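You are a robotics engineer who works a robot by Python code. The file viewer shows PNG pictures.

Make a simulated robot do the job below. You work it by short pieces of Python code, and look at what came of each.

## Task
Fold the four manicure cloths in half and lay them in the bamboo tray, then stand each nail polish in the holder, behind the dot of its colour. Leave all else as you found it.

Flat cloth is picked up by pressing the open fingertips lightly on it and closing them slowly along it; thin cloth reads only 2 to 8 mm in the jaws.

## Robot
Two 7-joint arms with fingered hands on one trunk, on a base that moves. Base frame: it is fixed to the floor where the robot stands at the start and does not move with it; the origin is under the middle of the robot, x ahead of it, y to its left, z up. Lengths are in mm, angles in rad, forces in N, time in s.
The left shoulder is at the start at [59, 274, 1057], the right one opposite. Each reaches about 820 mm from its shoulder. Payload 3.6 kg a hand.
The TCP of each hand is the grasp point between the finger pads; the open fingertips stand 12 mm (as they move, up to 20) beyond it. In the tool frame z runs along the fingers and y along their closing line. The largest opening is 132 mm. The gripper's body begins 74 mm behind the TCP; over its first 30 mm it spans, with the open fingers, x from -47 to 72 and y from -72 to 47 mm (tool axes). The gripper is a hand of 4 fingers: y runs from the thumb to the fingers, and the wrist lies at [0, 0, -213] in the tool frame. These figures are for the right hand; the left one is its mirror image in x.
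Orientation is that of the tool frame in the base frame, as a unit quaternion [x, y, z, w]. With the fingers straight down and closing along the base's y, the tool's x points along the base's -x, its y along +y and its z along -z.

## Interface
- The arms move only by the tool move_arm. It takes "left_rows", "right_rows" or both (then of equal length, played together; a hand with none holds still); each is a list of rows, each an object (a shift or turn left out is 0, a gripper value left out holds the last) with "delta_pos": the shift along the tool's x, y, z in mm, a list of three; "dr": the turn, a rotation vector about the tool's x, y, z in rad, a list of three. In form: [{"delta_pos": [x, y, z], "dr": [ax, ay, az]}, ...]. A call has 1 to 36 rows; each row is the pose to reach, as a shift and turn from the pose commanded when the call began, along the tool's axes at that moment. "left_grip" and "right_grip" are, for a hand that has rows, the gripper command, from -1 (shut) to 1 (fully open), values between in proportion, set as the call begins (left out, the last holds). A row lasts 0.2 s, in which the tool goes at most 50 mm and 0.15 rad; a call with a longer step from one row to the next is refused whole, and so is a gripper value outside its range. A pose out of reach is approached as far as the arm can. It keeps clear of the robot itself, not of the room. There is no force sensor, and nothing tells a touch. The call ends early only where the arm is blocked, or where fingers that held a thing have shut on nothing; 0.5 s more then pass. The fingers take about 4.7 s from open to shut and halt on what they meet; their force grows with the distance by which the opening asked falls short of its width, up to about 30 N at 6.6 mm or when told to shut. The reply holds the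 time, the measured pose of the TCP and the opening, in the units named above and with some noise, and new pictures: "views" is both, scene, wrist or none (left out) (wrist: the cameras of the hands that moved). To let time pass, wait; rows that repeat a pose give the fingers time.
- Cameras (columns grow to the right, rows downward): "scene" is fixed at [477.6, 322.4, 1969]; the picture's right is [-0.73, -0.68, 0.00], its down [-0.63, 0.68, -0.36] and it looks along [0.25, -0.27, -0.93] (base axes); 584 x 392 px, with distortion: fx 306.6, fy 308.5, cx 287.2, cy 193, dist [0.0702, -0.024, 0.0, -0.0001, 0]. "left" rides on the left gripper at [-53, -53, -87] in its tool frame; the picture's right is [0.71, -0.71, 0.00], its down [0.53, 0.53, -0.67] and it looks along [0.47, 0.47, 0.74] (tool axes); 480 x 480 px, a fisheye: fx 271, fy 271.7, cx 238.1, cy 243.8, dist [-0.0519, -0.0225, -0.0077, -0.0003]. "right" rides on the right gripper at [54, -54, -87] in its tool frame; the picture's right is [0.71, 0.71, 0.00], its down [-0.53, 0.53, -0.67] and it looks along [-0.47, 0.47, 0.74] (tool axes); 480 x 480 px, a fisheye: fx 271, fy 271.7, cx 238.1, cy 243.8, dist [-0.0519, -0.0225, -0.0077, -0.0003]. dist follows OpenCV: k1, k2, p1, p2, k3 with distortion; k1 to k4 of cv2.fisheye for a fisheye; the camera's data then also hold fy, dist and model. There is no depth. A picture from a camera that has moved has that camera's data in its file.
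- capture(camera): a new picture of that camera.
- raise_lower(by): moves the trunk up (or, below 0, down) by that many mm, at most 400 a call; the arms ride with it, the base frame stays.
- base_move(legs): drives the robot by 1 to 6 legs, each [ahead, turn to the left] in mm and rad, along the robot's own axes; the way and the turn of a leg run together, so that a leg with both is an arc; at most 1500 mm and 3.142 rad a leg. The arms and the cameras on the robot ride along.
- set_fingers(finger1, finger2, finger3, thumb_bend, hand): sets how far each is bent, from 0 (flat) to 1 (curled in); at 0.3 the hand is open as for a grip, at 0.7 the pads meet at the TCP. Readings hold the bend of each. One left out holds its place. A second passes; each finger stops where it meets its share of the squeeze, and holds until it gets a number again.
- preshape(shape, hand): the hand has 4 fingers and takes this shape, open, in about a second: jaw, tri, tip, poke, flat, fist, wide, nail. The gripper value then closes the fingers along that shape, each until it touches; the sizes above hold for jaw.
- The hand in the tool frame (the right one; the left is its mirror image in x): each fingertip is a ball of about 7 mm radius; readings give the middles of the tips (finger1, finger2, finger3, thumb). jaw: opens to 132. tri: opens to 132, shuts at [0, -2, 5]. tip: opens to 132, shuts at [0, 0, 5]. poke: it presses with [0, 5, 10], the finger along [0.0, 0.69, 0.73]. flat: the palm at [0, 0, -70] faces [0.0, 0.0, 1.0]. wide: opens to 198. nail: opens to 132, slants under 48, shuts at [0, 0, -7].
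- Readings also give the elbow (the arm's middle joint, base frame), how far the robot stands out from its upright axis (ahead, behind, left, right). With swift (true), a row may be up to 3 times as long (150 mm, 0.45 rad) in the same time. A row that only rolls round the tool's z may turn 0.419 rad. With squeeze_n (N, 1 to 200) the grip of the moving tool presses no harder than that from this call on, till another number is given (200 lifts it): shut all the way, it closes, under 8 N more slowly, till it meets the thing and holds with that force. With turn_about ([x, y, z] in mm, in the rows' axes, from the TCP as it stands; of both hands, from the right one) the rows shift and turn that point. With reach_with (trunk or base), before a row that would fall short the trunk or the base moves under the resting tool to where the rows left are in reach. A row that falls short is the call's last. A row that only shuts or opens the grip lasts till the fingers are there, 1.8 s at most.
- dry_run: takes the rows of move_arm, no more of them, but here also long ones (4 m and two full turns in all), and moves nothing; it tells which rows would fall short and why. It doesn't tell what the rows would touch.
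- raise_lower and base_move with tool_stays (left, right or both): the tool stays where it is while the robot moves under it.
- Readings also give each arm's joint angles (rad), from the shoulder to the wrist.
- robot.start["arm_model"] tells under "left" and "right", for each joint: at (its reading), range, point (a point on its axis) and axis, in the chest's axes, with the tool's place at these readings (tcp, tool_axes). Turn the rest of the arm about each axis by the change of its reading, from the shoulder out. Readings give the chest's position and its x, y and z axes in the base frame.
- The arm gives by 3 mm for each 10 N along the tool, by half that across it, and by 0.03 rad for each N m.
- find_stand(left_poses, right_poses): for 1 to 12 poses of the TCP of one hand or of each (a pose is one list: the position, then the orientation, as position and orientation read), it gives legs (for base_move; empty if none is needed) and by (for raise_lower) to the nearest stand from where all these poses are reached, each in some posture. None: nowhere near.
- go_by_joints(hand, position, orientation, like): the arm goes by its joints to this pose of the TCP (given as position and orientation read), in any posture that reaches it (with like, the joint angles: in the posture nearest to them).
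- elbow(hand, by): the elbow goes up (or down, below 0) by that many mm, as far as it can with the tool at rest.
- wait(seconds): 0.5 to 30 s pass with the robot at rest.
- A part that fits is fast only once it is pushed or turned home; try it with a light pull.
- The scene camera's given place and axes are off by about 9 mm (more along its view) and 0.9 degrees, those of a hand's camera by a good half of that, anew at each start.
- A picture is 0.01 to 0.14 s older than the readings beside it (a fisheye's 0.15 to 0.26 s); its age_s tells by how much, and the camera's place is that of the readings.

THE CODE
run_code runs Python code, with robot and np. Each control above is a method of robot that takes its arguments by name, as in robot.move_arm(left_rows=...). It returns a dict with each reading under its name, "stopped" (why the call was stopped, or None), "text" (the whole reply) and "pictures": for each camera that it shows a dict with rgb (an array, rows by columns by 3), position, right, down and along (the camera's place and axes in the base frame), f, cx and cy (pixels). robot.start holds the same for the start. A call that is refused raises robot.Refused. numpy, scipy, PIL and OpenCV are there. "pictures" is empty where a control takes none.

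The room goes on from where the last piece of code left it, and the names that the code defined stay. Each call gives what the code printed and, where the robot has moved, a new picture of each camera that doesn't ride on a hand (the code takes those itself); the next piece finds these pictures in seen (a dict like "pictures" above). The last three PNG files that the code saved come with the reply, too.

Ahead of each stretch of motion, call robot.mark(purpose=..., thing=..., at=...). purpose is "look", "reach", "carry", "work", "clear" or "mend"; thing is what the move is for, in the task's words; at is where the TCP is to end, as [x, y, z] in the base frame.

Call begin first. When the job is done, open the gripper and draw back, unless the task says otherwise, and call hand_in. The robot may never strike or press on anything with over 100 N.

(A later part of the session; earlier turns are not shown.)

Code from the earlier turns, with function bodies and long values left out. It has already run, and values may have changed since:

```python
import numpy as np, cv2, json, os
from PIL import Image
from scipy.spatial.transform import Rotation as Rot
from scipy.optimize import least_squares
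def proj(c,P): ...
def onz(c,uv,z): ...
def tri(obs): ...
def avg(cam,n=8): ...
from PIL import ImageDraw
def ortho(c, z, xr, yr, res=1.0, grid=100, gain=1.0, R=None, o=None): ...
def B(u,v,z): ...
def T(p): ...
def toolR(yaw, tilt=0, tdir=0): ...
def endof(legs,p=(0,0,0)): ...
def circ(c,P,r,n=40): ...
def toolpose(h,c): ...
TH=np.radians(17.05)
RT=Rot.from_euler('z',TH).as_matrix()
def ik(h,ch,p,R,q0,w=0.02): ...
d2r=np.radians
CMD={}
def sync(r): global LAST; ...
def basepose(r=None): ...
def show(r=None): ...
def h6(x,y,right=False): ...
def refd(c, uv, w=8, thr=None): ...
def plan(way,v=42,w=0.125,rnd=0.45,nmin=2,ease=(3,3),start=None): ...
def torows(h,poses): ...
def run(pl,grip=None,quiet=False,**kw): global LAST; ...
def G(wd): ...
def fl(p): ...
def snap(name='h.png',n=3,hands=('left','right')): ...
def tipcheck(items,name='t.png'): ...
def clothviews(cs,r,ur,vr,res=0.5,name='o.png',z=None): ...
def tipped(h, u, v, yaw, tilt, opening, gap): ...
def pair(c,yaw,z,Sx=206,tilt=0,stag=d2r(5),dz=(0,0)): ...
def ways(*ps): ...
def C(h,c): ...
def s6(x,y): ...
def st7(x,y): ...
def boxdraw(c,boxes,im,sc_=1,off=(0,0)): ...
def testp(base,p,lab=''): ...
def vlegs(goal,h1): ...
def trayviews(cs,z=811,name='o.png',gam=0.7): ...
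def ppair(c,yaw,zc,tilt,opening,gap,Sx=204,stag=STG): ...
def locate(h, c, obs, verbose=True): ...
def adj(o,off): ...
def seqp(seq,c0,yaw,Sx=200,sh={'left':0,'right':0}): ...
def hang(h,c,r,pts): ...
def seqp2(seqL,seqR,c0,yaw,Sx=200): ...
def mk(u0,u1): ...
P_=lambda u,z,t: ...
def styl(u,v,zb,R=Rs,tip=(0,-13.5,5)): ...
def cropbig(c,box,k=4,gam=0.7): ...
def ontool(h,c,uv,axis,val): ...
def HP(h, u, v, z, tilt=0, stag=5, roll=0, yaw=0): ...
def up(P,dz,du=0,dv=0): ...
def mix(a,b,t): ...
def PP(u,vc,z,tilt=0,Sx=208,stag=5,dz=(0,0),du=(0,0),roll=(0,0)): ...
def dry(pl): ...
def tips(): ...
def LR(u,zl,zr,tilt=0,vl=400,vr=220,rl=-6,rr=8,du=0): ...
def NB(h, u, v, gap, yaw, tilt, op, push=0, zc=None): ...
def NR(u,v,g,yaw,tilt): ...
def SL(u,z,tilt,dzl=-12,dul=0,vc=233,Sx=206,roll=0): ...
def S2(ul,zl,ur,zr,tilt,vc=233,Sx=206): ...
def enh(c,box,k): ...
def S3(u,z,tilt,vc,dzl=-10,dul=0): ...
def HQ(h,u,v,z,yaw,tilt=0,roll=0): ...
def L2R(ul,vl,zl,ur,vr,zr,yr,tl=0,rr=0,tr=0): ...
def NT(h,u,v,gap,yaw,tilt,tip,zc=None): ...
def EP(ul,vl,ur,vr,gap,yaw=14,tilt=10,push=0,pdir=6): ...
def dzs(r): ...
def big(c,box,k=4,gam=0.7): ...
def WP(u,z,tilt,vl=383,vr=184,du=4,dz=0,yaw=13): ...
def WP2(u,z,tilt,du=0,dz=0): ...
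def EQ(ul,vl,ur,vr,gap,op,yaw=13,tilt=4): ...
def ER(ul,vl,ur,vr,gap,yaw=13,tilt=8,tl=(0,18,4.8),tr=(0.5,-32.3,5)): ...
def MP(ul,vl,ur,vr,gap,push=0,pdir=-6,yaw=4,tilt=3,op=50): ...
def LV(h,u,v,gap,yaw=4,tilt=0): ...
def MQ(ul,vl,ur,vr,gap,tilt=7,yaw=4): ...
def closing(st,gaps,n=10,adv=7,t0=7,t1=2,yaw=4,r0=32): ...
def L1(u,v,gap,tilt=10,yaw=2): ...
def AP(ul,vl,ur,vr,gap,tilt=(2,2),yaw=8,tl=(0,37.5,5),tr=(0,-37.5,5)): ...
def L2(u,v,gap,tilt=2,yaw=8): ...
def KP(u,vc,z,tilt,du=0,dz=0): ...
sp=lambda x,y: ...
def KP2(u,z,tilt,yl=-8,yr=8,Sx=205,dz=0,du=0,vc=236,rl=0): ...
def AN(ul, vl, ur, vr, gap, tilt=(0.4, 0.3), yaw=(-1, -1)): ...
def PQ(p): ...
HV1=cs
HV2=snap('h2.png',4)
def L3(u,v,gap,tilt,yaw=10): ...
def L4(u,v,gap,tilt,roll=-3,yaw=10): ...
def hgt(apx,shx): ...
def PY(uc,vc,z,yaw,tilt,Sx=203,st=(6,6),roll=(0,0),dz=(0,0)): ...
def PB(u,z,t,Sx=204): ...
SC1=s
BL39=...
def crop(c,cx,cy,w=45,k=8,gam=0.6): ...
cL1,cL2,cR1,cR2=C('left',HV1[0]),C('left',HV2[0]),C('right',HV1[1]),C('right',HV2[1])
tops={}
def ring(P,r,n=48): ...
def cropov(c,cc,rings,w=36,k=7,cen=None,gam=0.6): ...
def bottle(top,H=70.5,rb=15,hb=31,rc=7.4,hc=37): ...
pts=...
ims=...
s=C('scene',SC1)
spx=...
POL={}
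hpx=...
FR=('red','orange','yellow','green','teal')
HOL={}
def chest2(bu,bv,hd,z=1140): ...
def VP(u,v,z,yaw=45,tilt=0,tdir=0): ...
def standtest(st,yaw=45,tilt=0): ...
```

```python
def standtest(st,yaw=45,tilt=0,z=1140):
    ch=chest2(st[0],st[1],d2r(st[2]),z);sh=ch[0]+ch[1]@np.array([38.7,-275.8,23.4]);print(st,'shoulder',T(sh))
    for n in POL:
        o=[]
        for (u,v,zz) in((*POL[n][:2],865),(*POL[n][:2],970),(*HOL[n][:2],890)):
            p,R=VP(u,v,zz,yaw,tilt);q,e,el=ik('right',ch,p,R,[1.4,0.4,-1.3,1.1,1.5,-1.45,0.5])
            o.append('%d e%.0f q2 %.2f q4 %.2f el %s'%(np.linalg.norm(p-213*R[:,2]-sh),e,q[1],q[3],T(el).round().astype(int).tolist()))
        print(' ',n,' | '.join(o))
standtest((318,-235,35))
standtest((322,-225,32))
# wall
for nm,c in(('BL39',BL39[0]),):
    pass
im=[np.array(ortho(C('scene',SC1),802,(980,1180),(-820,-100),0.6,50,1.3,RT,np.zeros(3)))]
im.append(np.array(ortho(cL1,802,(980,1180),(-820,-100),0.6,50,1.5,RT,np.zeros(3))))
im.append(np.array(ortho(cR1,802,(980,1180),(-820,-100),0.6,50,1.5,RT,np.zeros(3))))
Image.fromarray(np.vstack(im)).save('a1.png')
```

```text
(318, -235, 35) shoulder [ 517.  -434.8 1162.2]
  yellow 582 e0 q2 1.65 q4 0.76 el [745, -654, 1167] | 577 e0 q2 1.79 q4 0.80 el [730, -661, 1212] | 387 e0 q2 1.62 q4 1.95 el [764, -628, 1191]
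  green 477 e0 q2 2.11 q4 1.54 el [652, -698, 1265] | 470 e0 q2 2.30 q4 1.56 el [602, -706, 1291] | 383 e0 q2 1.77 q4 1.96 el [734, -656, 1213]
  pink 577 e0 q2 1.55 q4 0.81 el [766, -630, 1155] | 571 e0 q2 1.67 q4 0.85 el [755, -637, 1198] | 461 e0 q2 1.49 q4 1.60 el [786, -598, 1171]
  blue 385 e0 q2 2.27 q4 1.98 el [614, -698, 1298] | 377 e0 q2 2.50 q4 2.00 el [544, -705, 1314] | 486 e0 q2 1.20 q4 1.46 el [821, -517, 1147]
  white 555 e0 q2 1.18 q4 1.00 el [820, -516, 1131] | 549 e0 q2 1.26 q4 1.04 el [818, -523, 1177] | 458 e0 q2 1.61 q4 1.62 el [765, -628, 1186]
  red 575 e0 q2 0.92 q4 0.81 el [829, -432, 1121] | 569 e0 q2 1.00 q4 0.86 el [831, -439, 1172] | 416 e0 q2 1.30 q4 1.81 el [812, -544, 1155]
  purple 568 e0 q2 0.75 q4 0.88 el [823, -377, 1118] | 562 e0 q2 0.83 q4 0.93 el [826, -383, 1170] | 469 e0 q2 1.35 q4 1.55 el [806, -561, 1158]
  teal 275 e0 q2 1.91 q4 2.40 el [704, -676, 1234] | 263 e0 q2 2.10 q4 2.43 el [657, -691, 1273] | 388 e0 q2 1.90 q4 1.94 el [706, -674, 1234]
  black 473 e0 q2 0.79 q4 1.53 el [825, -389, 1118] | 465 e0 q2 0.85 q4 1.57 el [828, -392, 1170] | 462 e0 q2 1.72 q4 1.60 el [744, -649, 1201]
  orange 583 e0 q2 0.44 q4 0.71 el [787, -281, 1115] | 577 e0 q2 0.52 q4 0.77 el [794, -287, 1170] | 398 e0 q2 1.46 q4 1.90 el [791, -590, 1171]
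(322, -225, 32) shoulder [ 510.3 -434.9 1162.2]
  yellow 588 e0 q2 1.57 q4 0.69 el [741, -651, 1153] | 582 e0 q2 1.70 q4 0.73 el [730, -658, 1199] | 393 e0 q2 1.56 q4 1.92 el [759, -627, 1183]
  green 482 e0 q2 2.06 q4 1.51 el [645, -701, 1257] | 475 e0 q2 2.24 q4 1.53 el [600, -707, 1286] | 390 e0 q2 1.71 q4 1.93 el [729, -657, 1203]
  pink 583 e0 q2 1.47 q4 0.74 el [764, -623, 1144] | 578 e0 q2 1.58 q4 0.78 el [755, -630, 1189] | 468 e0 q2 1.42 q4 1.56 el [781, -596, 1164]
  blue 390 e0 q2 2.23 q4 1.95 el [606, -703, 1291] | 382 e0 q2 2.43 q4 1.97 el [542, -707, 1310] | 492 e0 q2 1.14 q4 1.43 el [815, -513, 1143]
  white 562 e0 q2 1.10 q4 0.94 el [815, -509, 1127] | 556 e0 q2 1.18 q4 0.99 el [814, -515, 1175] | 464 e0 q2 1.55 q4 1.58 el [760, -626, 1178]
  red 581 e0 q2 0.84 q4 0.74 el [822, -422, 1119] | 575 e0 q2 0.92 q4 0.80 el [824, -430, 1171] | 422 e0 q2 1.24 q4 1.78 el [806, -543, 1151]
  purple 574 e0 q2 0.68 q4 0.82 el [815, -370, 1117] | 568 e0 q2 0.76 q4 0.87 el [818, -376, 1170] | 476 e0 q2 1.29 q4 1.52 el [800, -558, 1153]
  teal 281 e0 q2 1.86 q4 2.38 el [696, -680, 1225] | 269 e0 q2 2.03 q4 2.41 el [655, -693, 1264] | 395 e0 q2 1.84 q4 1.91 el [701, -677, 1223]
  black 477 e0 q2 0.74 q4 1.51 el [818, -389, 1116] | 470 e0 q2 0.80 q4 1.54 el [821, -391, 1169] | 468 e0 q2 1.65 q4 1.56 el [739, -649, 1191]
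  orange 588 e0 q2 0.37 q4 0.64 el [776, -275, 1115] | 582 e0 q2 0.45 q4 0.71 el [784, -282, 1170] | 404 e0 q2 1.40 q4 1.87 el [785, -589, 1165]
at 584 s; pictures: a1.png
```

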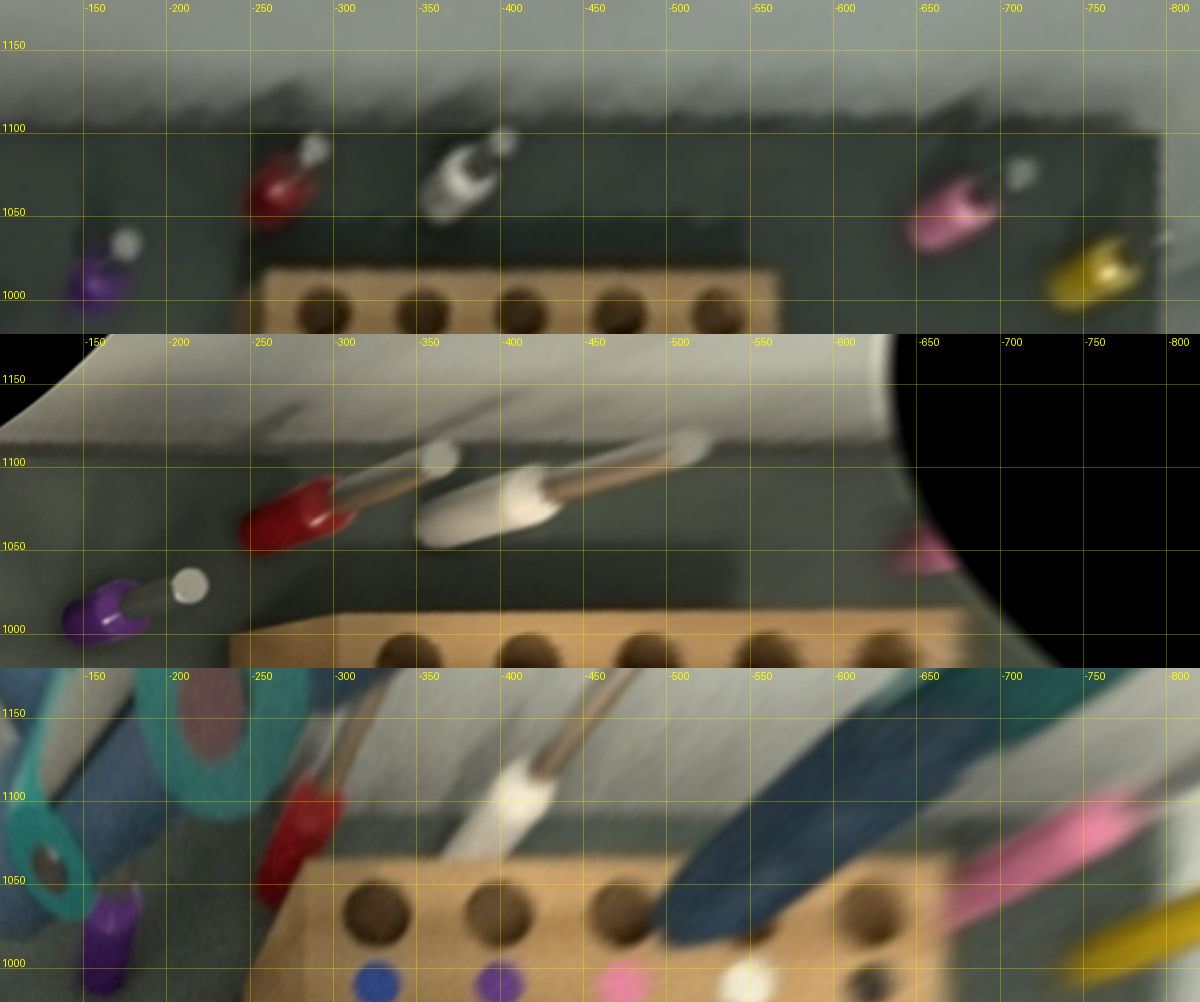

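```python
def BP(h,a,l,z,yaw,tilt=0):
    b=basepose();c,s_=np.cos(b[2]),np.sin(b[2]);hd=np.degrees(b[2])
    return HP(h,b[0]+a*c-l*s_,b[1]+a*s_+l*c,z,tilt,yaw,0,hd)
tg={'left':BP('left',420,235,1000,0,5),'right':BP('right',490,-190,1000,10,0)}
pl=plan(ways(tg),v=17,w=0.06)
if dry(pl):
    robot.mark(purpose='reach',thing='black nail polish',at=B(843,-103,900).tolist())
    r=robot.preshape(shape='jaw',hand='right');LAST=r
    r=run(pl,grip={'left':None,'right':G(34)})
    avg('left',2)
    cs=snap('h.png',4);BL40=cs
    print(r['stands out'])
```

```text
dry 14 ok
t 588.6 stopped None base [318.3 135.3   4.8] chest z 1141.0 0.0297
  left [ 717.9  404.1 1000.1] cmd-meas [-0.7  0.5 -0.1] z [0.086, 0.005, -0.996] yaw -175.1 w 21.1 bend [0.05, 0.63, 0.06, 0.64] tips [[-95.4, -0.1, -9.2], [-0.6, 18.0, 4.6], [94.3, 0.1, -8.4], [0.4, -17.6, 4.9]] q [1.4, 1.16, -1.1, 2.05, -1.51, 1.6, 1.21] elb [ 548.6  649.8 1191.1]
  right [ 822.5  -13.8 1000. ] cmd-meas [-0.1  0.6  0. ] z [0.004, 0.001, -1.0] yaw 14.6 w 34.6 bend [0.6, 0.6, 0.6, 0.59] tips [[23.9, -0.2, 4.6], [-0.3, 24.2, 4.7], [-23.2, 0.7, 5.3], [0.0, -23.4, 4.4]] q [1.52, 0.9, -1.21, 1.64, 1.67, -1.63, 0.88] elb [ 672.7 -261.7 1194.1]
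  note: ["left joints allow a turn about the tool's z of: [4.189, -1.745]", "right joints allow a turn about the tool's z of: [2.094, -3.84]"]
[550.0, 260.0, 560.0, 490.0]
at 589 s; pictures: scene, h.png
```

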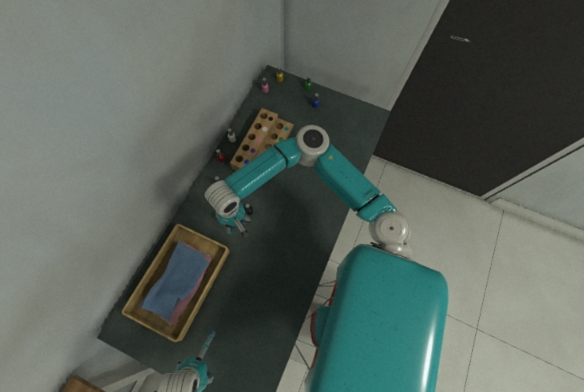

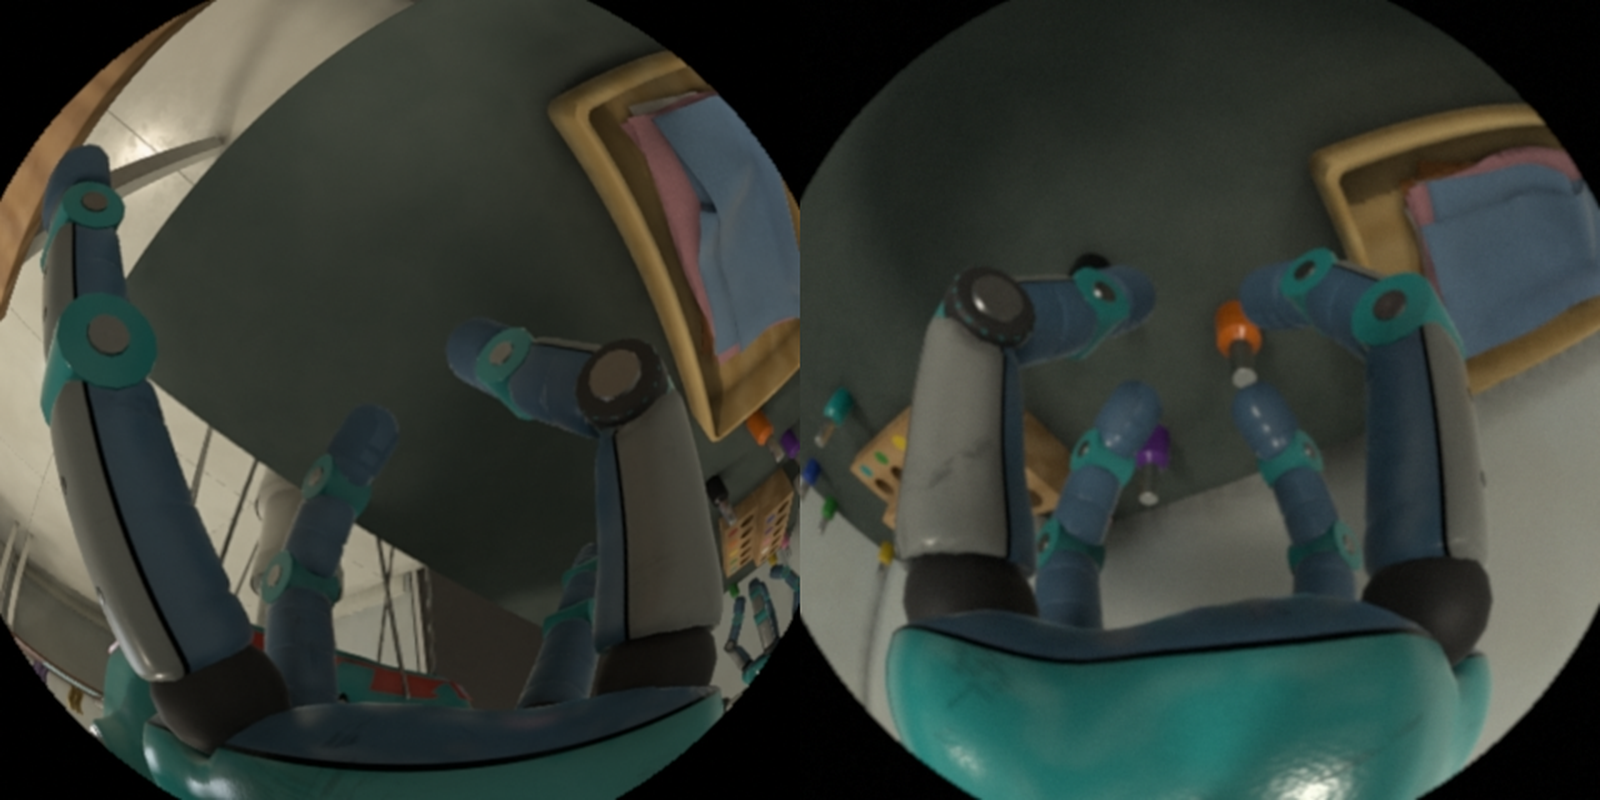

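```python
cl=C('left',BL40[0])
for px in[(5,290),(75,140),(140,55),(195,5)]:
    print(px,[T(onz(cl,[h6(*px)],z)[0]).round().tolist() for z in(450,750,900)])
s=C('scene',avg('scene',4))
for px in[(75,376),(110,389),(60,390)]:
    print(px,[T(onz(s,[px],z)[0]).round().tolist() for z in(450,750,900)])
Image.fromarray(big(BL40[0],(0,0,200,480),2,0.7)).save('a1.png')
Image.fromarray(big(s,(0,290,260,392),4,0.7)).save('a2.png')
```

```text
(5, 290) [[65.0, 838.0, 450.0], [390.0, 661.0, 750.0], [553.0, 572.0, 900.0]]
(75, 140) [[430.0, 838.0, 450.0], [583.0, 661.0, 750.0], [659.0, 572.0, 900.0]]
(140, 55) [[610.0, 841.0, 450.0], [678.0, 662.0, 750.0], [712.0, 573.0, 900.0]]
(195, 5) [[728.0, 841.0, 450.0], [740.0, 663.0, 750.0], [746.0, 573.0, 900.0]]
(75, 376) [[1264.0, 760.0, 450.0], [1124.0, 644.0, 750.0], [1054.0, 586.0, 900.0]]
(110, 389) [[1102.0, 740.0, 450.0], [994.0, 628.0, 750.0], [940.0, 572.0, 900.0]]
(60, 390) [[1287.0, 824.0, 450.0], [1143.0, 696.0, 750.0], [1071.0, 632.0, 900.0]]
at 589 s; pictures: a1.png, a2.png
```

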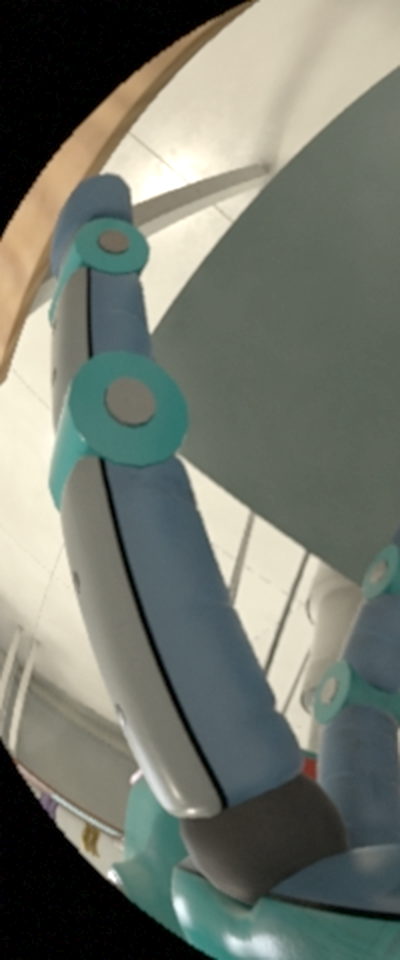

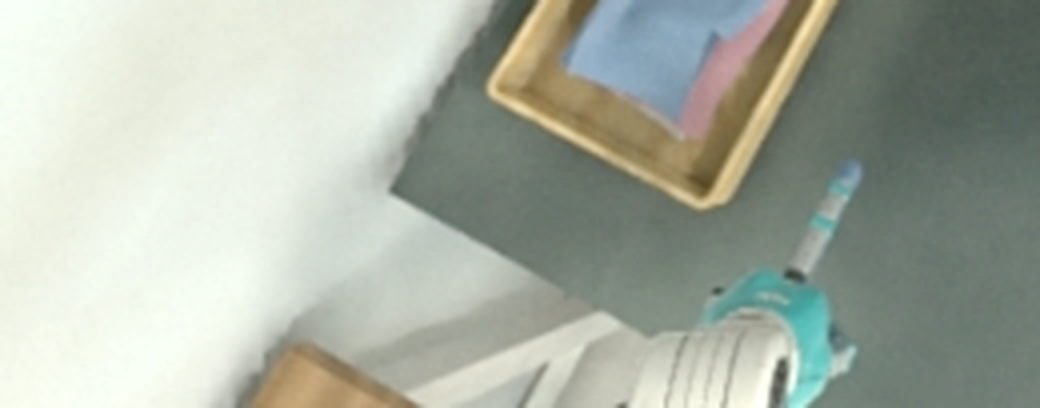

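```python
b=basepose();e=57
p0=(b[0]-13+e*np.cos(b[2]),b[1]-1+e*np.sin(b[2]),b[2])
hg=d2r(35);g=np.array([318+e*np.cos(hg),-236+e*np.sin(hg)])
h1=d2r(90)
mk=lambda x:[[-100.0,float(h1-b[2])],[float(x[0]),0.0],[float(x[1]),float(hg-h1)]]
sol=least_squares(lambda x:np.array(endof(mk(x),p0))[:2]-g,[-300,100]);legs=mk(sol.x);print(legs,[np.round(endof(legs[:i],p0),1) for i in(1,2,3)])
robot.mark(purpose='reach',thing='black nail polish',at=B(843,-103,900).tolist())
r=robot.base_move(legs=legs);sync(r);show();print(r['text'].split('\n')[0:2],r['stands out'])
avg('right',4)
cs=snap('h.png',5);N0=cs
```

```text
[[-100.0, 1.4873749642599297], [-398.81495850918003, 0.0], [144.64053226903576, -0.9599310885968813]] [array([300.4,  72.1,   1.6]), array([ 300.4, -326.7,    1.6]), array([ 364.7, -203.3,    0.6])]
t 597.4 stopped None base [ 325.8 -202.5   36. ] chest z 1140.9 0.0185
  left [ 524.6  232.9 1000.3] cmd-meas [0. 0. 0.] z [0.071, 0.048, -0.996] yaw -143.8 w 21.1 bend [0.05, 0.63, 0.06, 0.64] tips [[-95.4, -0.1, -9.2], [-0.6, 18.0, 4.6], [94.3, 0.1, -8.4], [0.4, -17.6, 4.9]] q [1.4, 1.16, -1.1, 2.06, -1.5, 1.6, 1.21] elb [ 253.3  355.2 1190.9]
  right [ 831.9  -69.1 1000.2] cmd-meas [0. 0. 0.] z [0.0, 0.0, -1.0] yaw 46.0 w 34.6 bend [0.6, 0.6, 0.6, 0.59] tips [[23.9, -0.2, 4.6], [-0.3, 24.2, 4.7], [-23.2, 0.7, 5.3], [0.0, -23.4, 4.4]] q [1.52, 0.9, -1.2, 1.63, 1.68, -1.63, 0.88] elb [ 833.8 -358.3 1193. ]
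['time_s: 597.4', 'left_position: [433.2, 376.5, 1000.3]'] [550.0, 260.0, 560.0, 490.0]
at 597 s; pictures: scene, h.png
```

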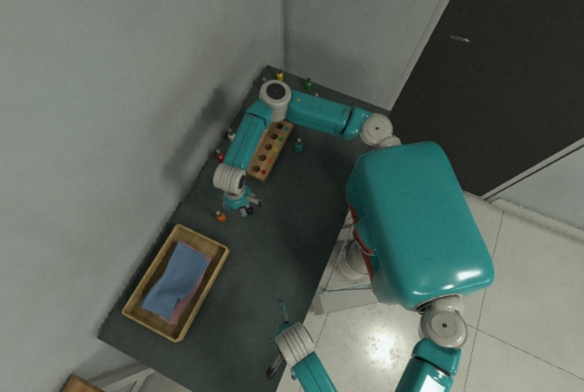

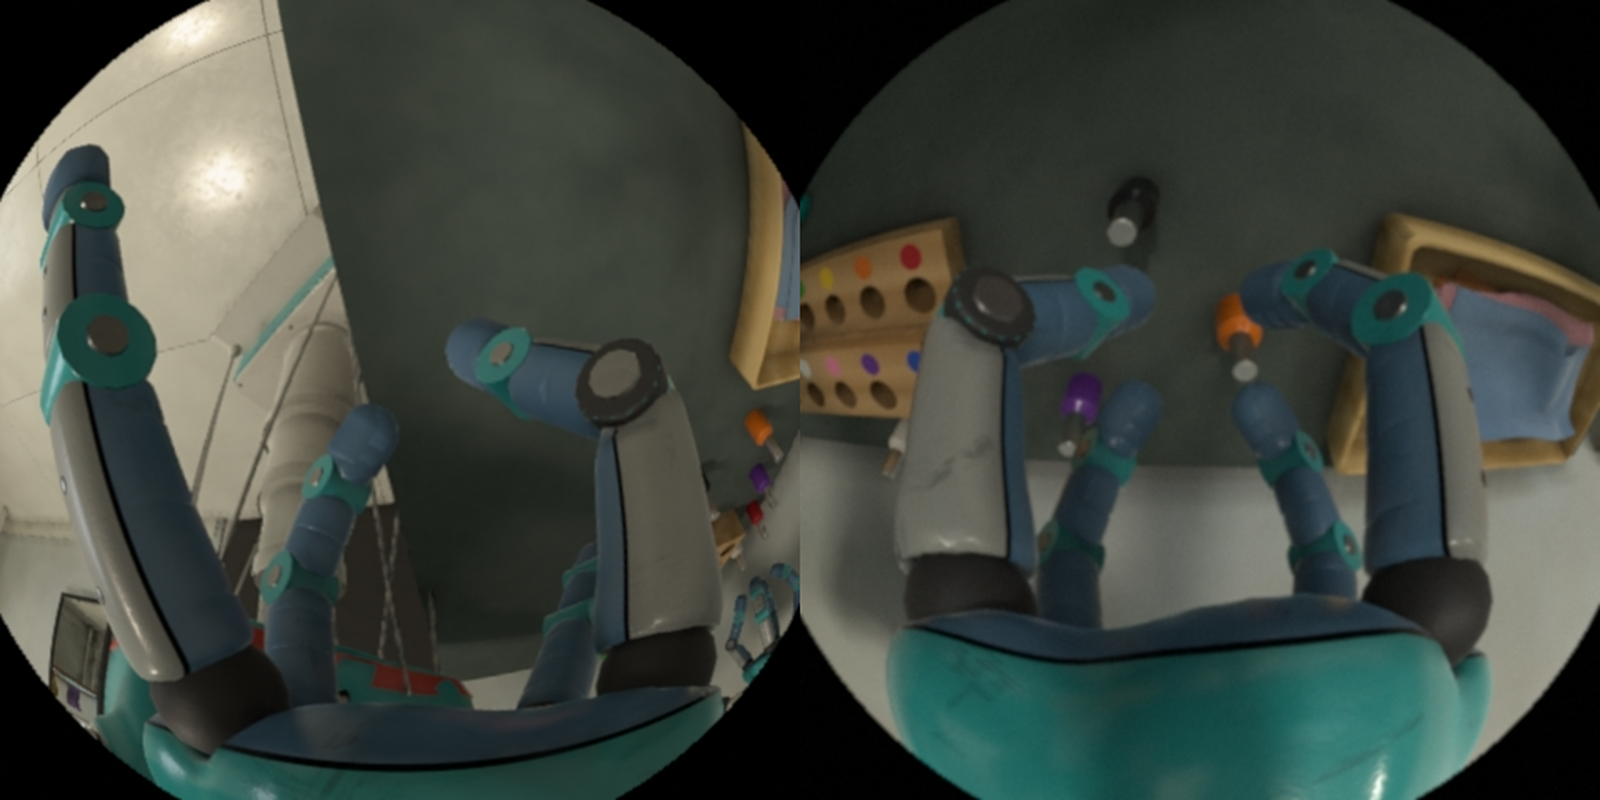

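```python
c=avg('right',8);N0=c;cc=C('right',c)
for n,px in{'black':(1122,231),'orange':(1245,369),'purple':(1067,446)}.items():
    P=T(onz(cc,[refd(c,h6(*px,True),5)],871.5)[0]);print(n,P,P-POL[n])
for n,px,z in(('red',(910,257),825),('orange',(863,267),825),('yellow',(827,279),825),('purple',(870,364),854),('pink',(834,367),854)):
    P=T(onz(cc,[refd(c,h6(*px,True),5)],z)[0]);print(n,P,P-HOL[n]+[33,0,0])
Image.fromarray(np.array(ortho(cc,825,(780,1130),(-480,120),0.5,50,1.5,RT,np.zeros(3)))).save('a1.png')
```

```text
black [ 842.8 -105.1  871.5] [-0.7 -2.2  0. ]
orange [930.8 -35.4 871.5] [-1.2 -1.8  0. ]
purple [1004.5 -158.8  871.5] [ 0.4 -4.3  0. ]
red [ 860.4 -275.2  825. ] [-2.5 -3.1  0. ]
orange [ 859.9 -331.5  825. ] [-3.4 -2.2  0. ]
yellow [ 859.9 -388.3  825. ] [-3.5 -2.6  0. ]
purple [ 935.4 -332.5  854. ] [-3. -2.  0.]
pink [ 935.2 -389.1  854. ] [-3.9 -2.5  0. ]
at 597 s; pictures: a1.png
```

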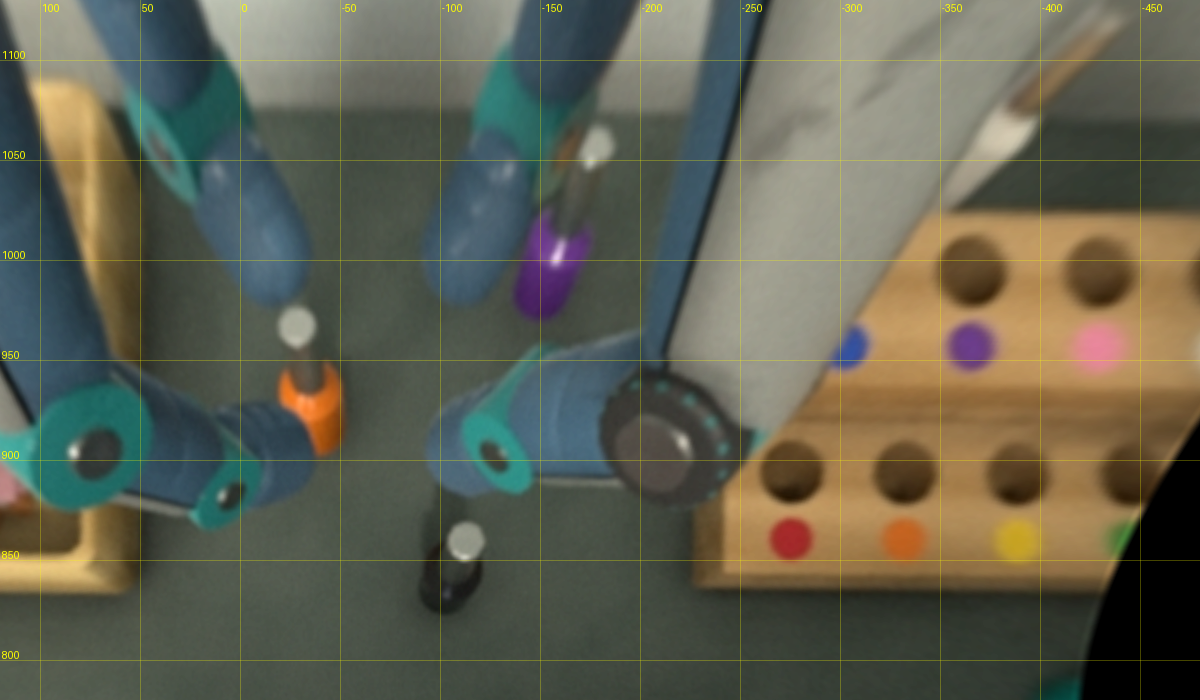

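```python
OFF=np.array([-1.5,-2.3,0])
def reach(p):
    r=robot.dry_run(right_rows=torows('right',p));return 'ok' if 'every row is in reach' in r['text'] else r['text'][:230]
for n in POL:
    t=15 if n in('red','white') else 0
    a=POL[n]+OFF;h=HOL[n]+OFF
    print(n,reach([VP(a[0],a[1],960,45,t),VP(a[0],a[1],864,45,t),VP(a[0],a[1],975,45,t),VP(h[0],h[1],975,45,t),VP(h[0],h[1],865 if n in FR else 893,45,t)]))
a=POL['orange']+OFF
w=[VP(a[0]-12,a[1]-4,945),VP(a[0],a[1],900)]
pl=plan({'right':w},v=26,w=0.1)
if dry(pl):
    robot.mark(purpose='reach',thing='orange nail polish',at=B(a[0],a[1],864).tolist())
    r=run(pl)
    avg('right',3)
    c=snap('h.png',8,('right',))[0];N1=c
```

```text
yellow ok
green ok
pink ok
blue ok
white ok
red ok
purple ok
teal ok
black ok
orange ok
dry 8 ok
t 599.5 stopped None base [ 325.9 -202.4   36. ] chest z 1140.7 0.0193
  left [525.8 233.5 999.8] cmd-meas [-1.2 -0.6  0.5] z [0.07, 0.046, -0.997] yaw -143.8 w 21.1 bend [0.05, 0.63, 0.06, 0.64] tips [[-95.4, -0.1, -9.2], [-0.6, 18.0, 4.6], [94.3, 0.1, -8.4], [0.4, -17.6, 4.9]] q [1.4, 1.16, -1.1, 2.05, -1.5, 1.6, 1.2] elb [ 253.3  355.2 1190.9]
  right [931.3 -35.5 899.4] cmd-meas [-0.8 -0.4  0.6] z [0.003, -0.002, -1.0] yaw 45.1 w 34.6 bend [0.6, 0.6, 0.6, 0.59] tips [[23.9, -0.2, 4.6], [-0.3, 24.2, 4.7], [-23.2, 0.7, 5.3], [0.0, -23.4, 4.4]] q [1.41, 0.67, -1.26, 1.07, 1.53, -1.5, 0.51] elb [ 823.2 -303.7 1136.1]
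  note: ["right joints allow a turn about the tool's z of: [2.443, -3.491]"]
at 599 s; pictures: scene, h.png
```

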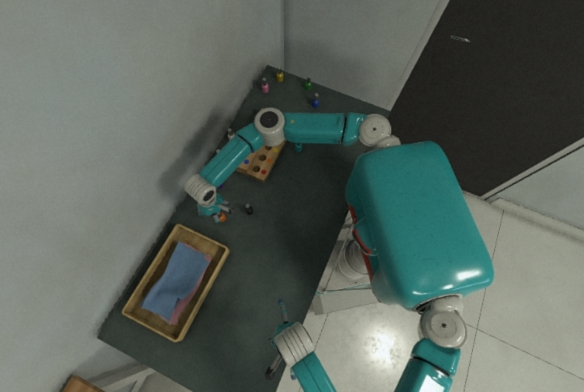

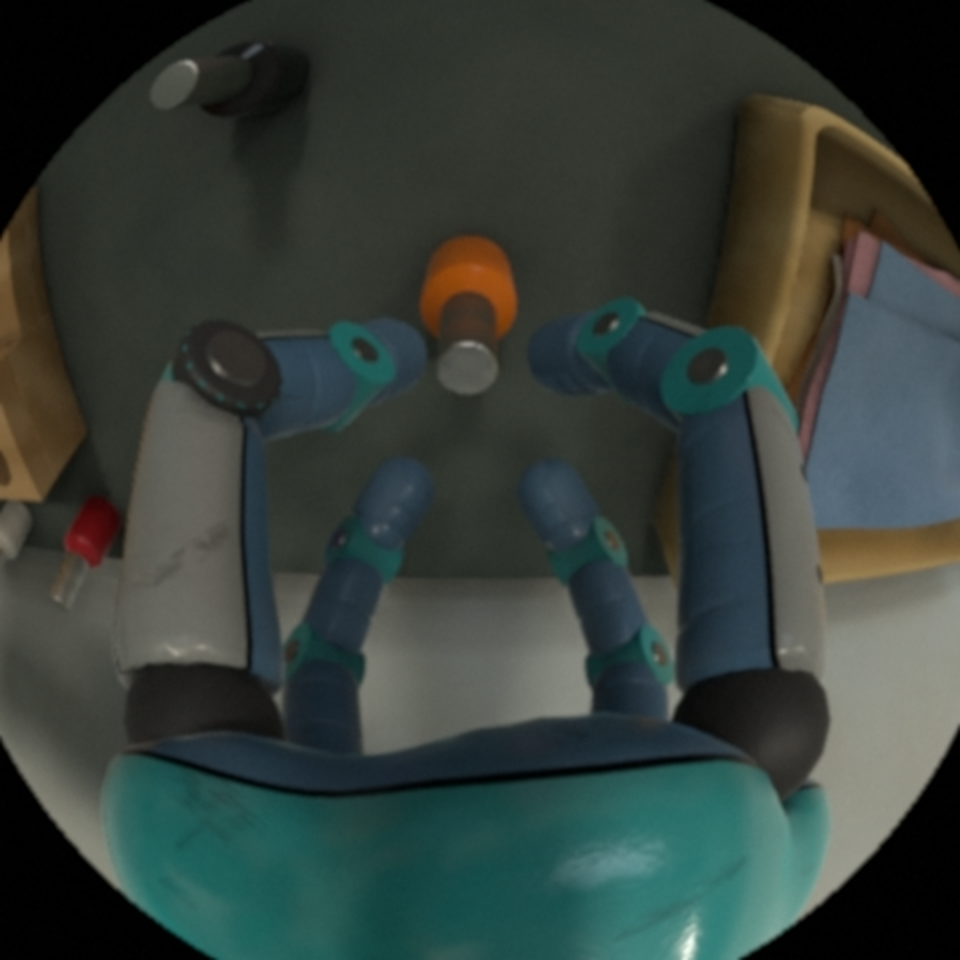

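```python
from scipy.ndimage import map_coordinates,gaussian_filter
def avgf(cam='right',n=8,skip=0):
    for i in range(skip): robot.capture(camera=cam)
    ps=[robot.capture(camera=cam)['pictures'][cam] for i in range(n)]
    c=dict(ps[-1]);c['fl']=np.mean([p['rgb'].astype(float) for p in ps],0);c['rgb']=c['fl'].round().astype(np.uint8)
    for k in('position','right','down','along'): c[k]=np.mean([p[k] for p in ps],0)
    return c
def samp(im,xy): return np.stack([map_coordinates(im[...,k],[xy[...,1],xy[...,0]],order=3,mode='nearest',prefilter=True) for k in range(3)],-1)
def edges(im,p,n,rng=3.0):
    ts=np.arange(-rng-1,rng+1.01,0.25);pr=samp(im,p[:,None,:]+ts[None,:,None]*n[:,None,:])
    g=np.linalg.norm(pr[:,4:]-pr[:,:-4],axis=2);t=ts[2:-2];out=np.zeros(len(p));st=np.zeros(len(p))
    for i in range(len(p)):
        j=np.argmax(g[i]*np.exp(-(t/(1.5*rng))**2));w=np.where((np.abs(t-t[j])<=1.3),np.maximum(g[i]-0.5*g[i,j],0),0)
        out[i]=(w*t).sum()/max(w.sum(),1e-9);st[i]=g[i,j]
    return out,st,pr[:,0],pr[:,-1]
def frame(a):
    a=a/np.linalg.norm(a);x=np.cross([0,1,0],a);x/=np.linalg.norm(x);return x,np.cross(a,x),a
def arc(cc,P,a,r,t):
    # t=0 faces the camera
    d=cc['position']-P;x=d-a*(d@a);x/=np.linalg.norm(x);y=np.cross(a,x);dr=np.cos(t)[:,None]*x+np.sin(t)[:,None]*y
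    return P+r*dr,P+(r+0.3)*dr
def side(cc,P,a,r,hs):
    o=[];o2=[]
    for h in hs:
        Q=P+a*h;d=cc['position']-Q;x=d-a*(d@a);D=np.linalg.norm(x);x/=D;y=np.cross(a,x);t=np.arccos(min(r/D,1))
        for sg in(1,-1): dr=np.cos(t)*x+sg*np.sin(t)*y;o.append(Q+r*dr);o2.append(Q+(r+0.3)*dr)
    return np.array(o),np.array(o2)
BM=dict(H=70.5,rb=15.0,rc=7.4,hb=30.0)
def botpts(cc,b,a,bm=None,capt=(-180,180),hs=(3,8,13,18,23,28)):
    m=bm or BM;top=b+a*m['H']
    A=[arc(cc,top,a,m['rc'],d2r(np.linspace(capt[0],capt[1],24,endpoint=False))),arc(cc,b,a,m['rb'],d2r(np.linspace(-70,70,15))),side(cc,b,a,m['rb'],hs)]
    return np.vstack([x[0] for x in A]),np.vstack([x[1] for x in A])
def efit(c,cc,fn,x0,prior=None,rngs=(5,3,2,2),minst=4,keep=None):
    im=c['fl'] if 'fl' in c else c['rgb'].astype(float);x=np.array(x0,float)
    for rg in rngs:
        P,P2=fn(x);p=proj(cc,P);n=proj(cc,P2)-p;n/=np.linalg.norm(n,axis=1)[:,None]
        t,st,ci,co=edges(im,p,n,rg);q=p+t[:,None]*n;ok=(st>minst)&(np.hypot(p[:,0]-238,p[:,1]-244)<285)&(p.min(1)>3)&(p.max(1)<476)
        if keep is not None: ok&=keep(p,ci,co)
        f=lambda y:np.r_[((proj(cc,fn(y)[0])-q)*n).sum(1)[ok],prior(y) if prior else []]
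        s=least_squares(f,x,loss='soft_l1' if rg>2 else 'cauchy',f_scale=0.3);x=s.x
    return x,q,ok,np.abs(s.fun[:ok.sum()])
def draw(c,cc,P,q=None,ok=None,box=None,k=7,gam=0.6,extra=()):
    p=proj(cc,P)
    if box is None: lo=p.min(0)-14;hi=p.max(0)+14;box=(int(lo[0]),int(lo[1]),int(hi[0]),int(hi[1]))
    im=Image.fromarray(big(c,box,k,gam));d=ImageDraw.Draw(im);f=lambda z:((z[0]-box[0]+.5)*k,(z[1]-box[1]+.5)*k)
    for z in p: X,Y=f(z);d.ellipse([X-1.3,Y-1.3,X+1.3,Y+1.3],fill='red')
    if q is not None:
        for z in q[ok]: X,Y=f(z);d.ellipse([X-1,Y-1,X+1,Y+1],fill='lime')
    for e in extra:
        for z in e: X,Y=f(z);d.ellipse([X-1,Y-1,X+1,Y+1],fill='cyan')
    return im
Z=np.array([0,0,1.])
c=avgf(n=10);N1=c;cc=C('right',c)
b0=onz(cc,[(233.5,183.5)],871.5)[0]-Z*70.5
fn=lambda x:botpts(cc,x[:3],Z,dict(H=x[3],rb=x[4],rc=x[5]))
x,q,ok,res=efit(c,cc,fn,np.r_[b0,70.5,15,7.4],prior=lambda y:[(y[2]+y[3]-871.5)*3,(y[2]-801)*0.3])
print(T(x[:3]),x[3:],res.mean(),ok.sum())
p0,R0=toolpose('right',c)
tips=[circ(cc,p0+R0@np.array(t),7.0) for t in LAST['right_fingertips']]
draw(c,cc,fn(x)[0],q,ok,(170,105,310,275),6,extra=tips).save('a1.png')
print(T(p0),R0.T@(x[:3]+Z*x[3]-p0))
```

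```text
[929.6 -36.3 801.3] [70.2 14.9  7.6] 0.1728564061692737 51
[930.9 -34.3 899.2] [-0.5 -2.4 27.7]
at 599 s; pictures: a1.png
```

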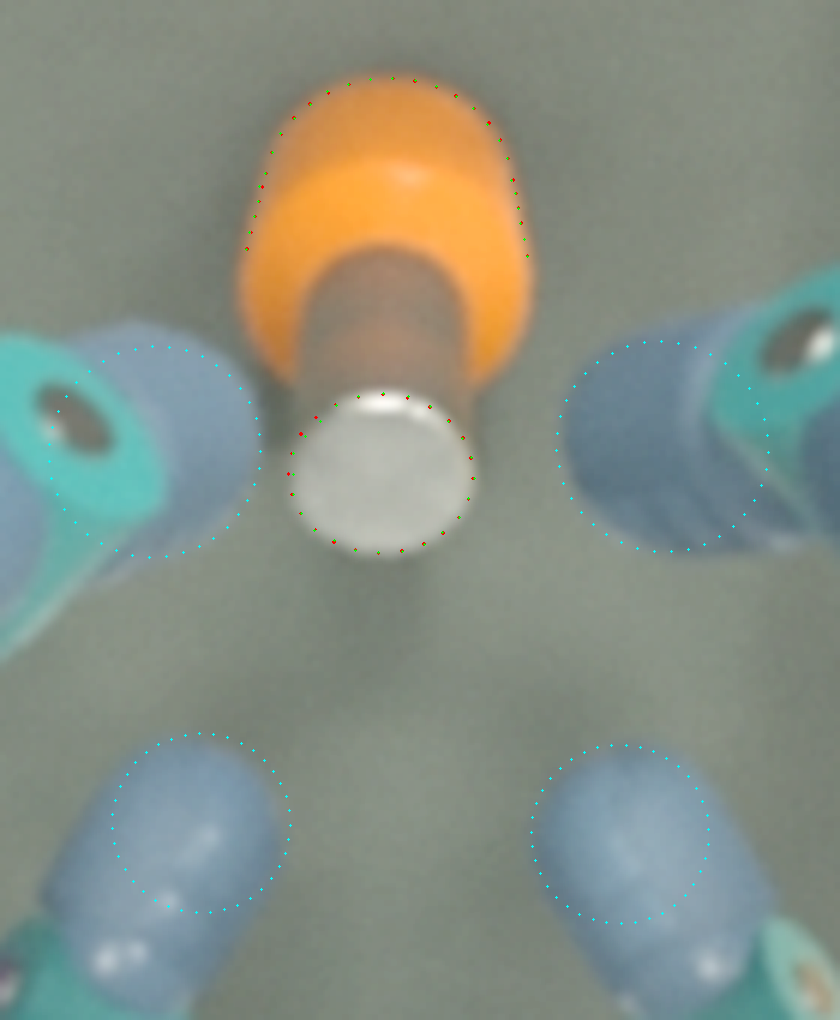

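```python
BM=dict(H=70.2,rb=14.9,rc=7.6)
def meas(c): return toolpose('right',c)
def shifted(c,dp): return (CMD['right'][0]+dp,CMD['right'][1])
top=x[:3]+Z*x[3]
tg=shifted(c,top-Z*7.5-p0)
mid=(tg[0]+Z*22,tg[1])
pl=plan({'right':[mid,tg]},v=14,w=0.1,ease=(1,2))
r=run(pl,quiet=True)
c=avgf(n=8,skip=3);N2=c;cc=C('right',c);p0,R0=meas(c)
fn=lambda x:botpts(cc,x[:3],Z,hs=(3,8,13))
x2,q,ok,res=efit(c,cc,fn,x[:3]);print(T(x2),res.mean(),ok.sum(),'tcp',T(p0),'top in tool',R0.T@(x2+Z*BM['H']-p0),'cmd',T(CMD['right'][0]))
draw(c,cc,fn(x2)[0],q,ok,(170,105,310,275),6).save('a1.png')
```

```text
note: ["right joints allow a turn about the tool's z of: [2.443, -3.491]"]
[928.7 -36.  800.1] 0.3628218104404612 45 tcp [929.4 -36.1 863.5] top in tool [ 0.5 -0.4 -6.8] cmd [929.2 -38.  864.8]
at 601 s; pictures: scene, a1.png
```

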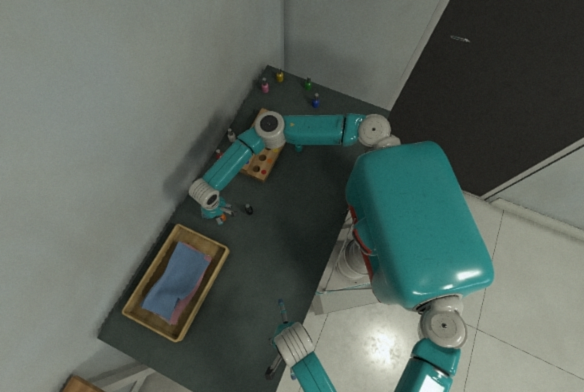

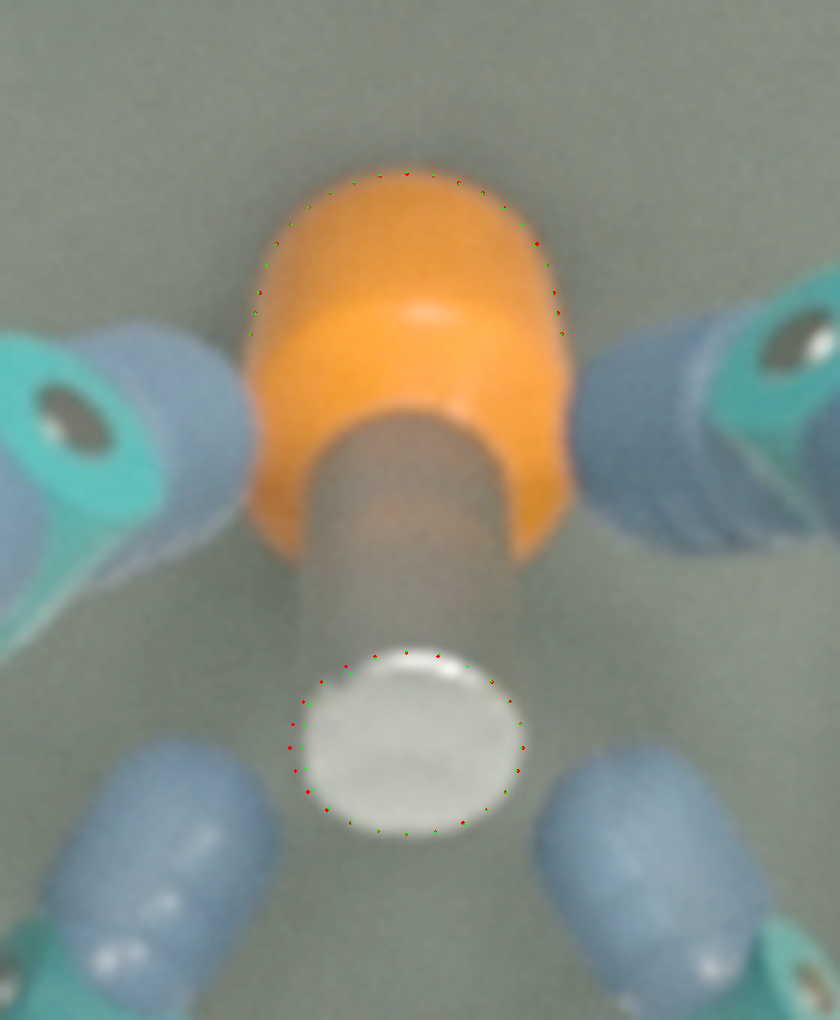

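```python
r=run({'right':[CMD['right']]},grip=-1,squeeze_n=8)
c=avgf(n=8,skip=2);N3=c;cc=C('right',c);p0,R0=meas(c)
def axis(tx,ty): a=np.array([tx,ty,1.]);return a/np.linalg.norm(a)
fn=lambda x:botpts(cc,x[:3],axis(x[3],x[4]),hs=(2,5,8))
x3,q,ok,res=efit(c,cc,fn,np.r_[x2,0,0],prior=lambda y:[(y[2]-x2[2])*3]);print(T(x3[:3]),x3[3:],res.mean(),ok.sum(),'tcp',T(p0),'top in tool',R0.T@(x3[:3]+axis(*x3[3:])*BM['H']-p0))
draw(c,cc,fn(x3)[0],q,ok,(170,105,310,275),6).save('a1.png')
```

```text
t 602.2 stopped None base [ 325.9 -202.4   36. ] chest z 1141.0 0.0192
  left [525.8 233.6 999.7] cmd-meas [-1.2 -0.7  0.6] z [0.07, 0.046, -0.997] yaw -143.8 w 21.1 bend [0.05, 0.63, 0.06, 0.64] tips [[-95.4, -0.1, -9.2], [-0.6, 18.0, 4.6], [94.3, 0.1, -8.4], [0.4, -17.6, 4.9]] q [1.4, 1.16, -1.1, 2.05, -1.51, 1.6, 1.2] elb [ 253.3  355.2 1190.9]
  right [929.9 -37.8 863.9] cmd-meas [-0.6 -0.2  0.9] z [0.003, -0.002, -1.0] yaw 45.1 w 12.2 bend [0.67, 0.67, 0.66, 0.66] tips [[11.3, 0.2, 5.0], [0.7, 12.0, 4.9], [-13.5, 0.1, 4.8], [-0.2, -13.4, 4.5]] q [1.36, 0.66, -1.3, 1.05, 1.52, -1.43, 0.5] elb [ 821.3 -303.1 1119.9]
  note: ["right joints allow a turn about the tool's z of: [2.443, -3.491]"]
[929.6 -36.7 800.1] [0. 0.] 0.2941366144503442 45 tcp [929.5 -36.4 863.7] top in tool [-2.9  1.5 -6.5]
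at 602 s; pictures: scene, a1.png
```

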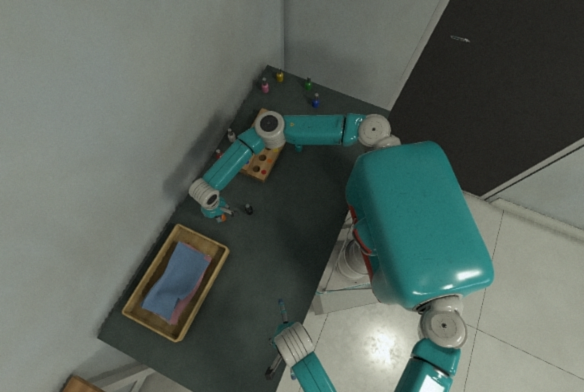

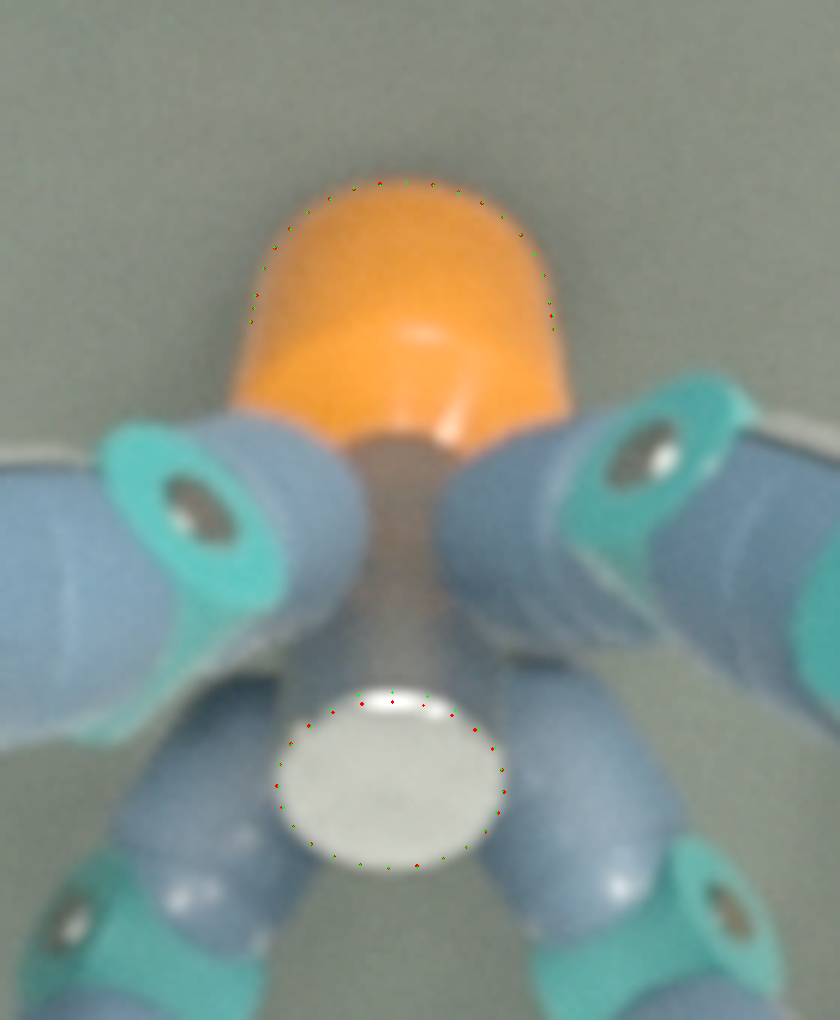

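```python
def bodypts(cc,b,a,rb=None,hs=(2,4,6,8,10,12,14,16)):
    rb=rb or BM['rb'];A=[arc(cc,b,a,rb,d2r(np.linspace(-72,72,25))),side(cc,b,a,rb,hs)]
    return np.vstack([x[0] for x in A]),np.vstack([x[1] for x in A])
for nm,c_,hs in(('N1',N1,(2,4,6,8,10,12,14,16,20,24,28)),('N2',N2,(2,4,6,8,10,12,14)),('N3',N3,(2,4,6,8,10,12,14,16))):
    cc=C('right',c_);p0,R0=meas(c_)
    xx,q,ok,res=efit(c_,cc,lambda y:bodypts(cc,y[:3],Z,hs=hs),x2);print(nm,'free z',T(xx),round(res.mean(),2),'in tool',R0.T@(xx-p0))
    xx,q,ok,res=efit(c_,cc,lambda y:bodypts(cc,np.r_[y[:2],801.0],Z,y[2],hs=hs),np.r_[x2[:2],15]);print(nm,' z=801',T(np.r_[xx[:2],801]),np.round(xx[2],2).item(),round(res.mean(),2))
Image.fromarray(np.hstack([big(N2,(195,120,280,265),7,0.7),big(N3,(195,120,280,265),7,0.7)])).save('a1.png')
```

```text
N1 free z [929.4 -36.5 801.9] 0.08 in tool [-0.3 -2.7 97.3]
N1  z=801 [929.7 -36.5 801. ] 14.97 0.08
N2 free z [928.8 -36.1 799.8] 0.08 in tool [ 0.5 -0.5 63.7]
N2  z=801 [928.3 -36.1 801. ] 14.79 0.09
N3 free z [929.3 -36.8 801.8] 0.1 in tool [ 0.  -0.5 61.9]
N3  z=801 [929.6 -36.8 801. ] 14.98 0.1
at 602 s; pictures: a1.png
```

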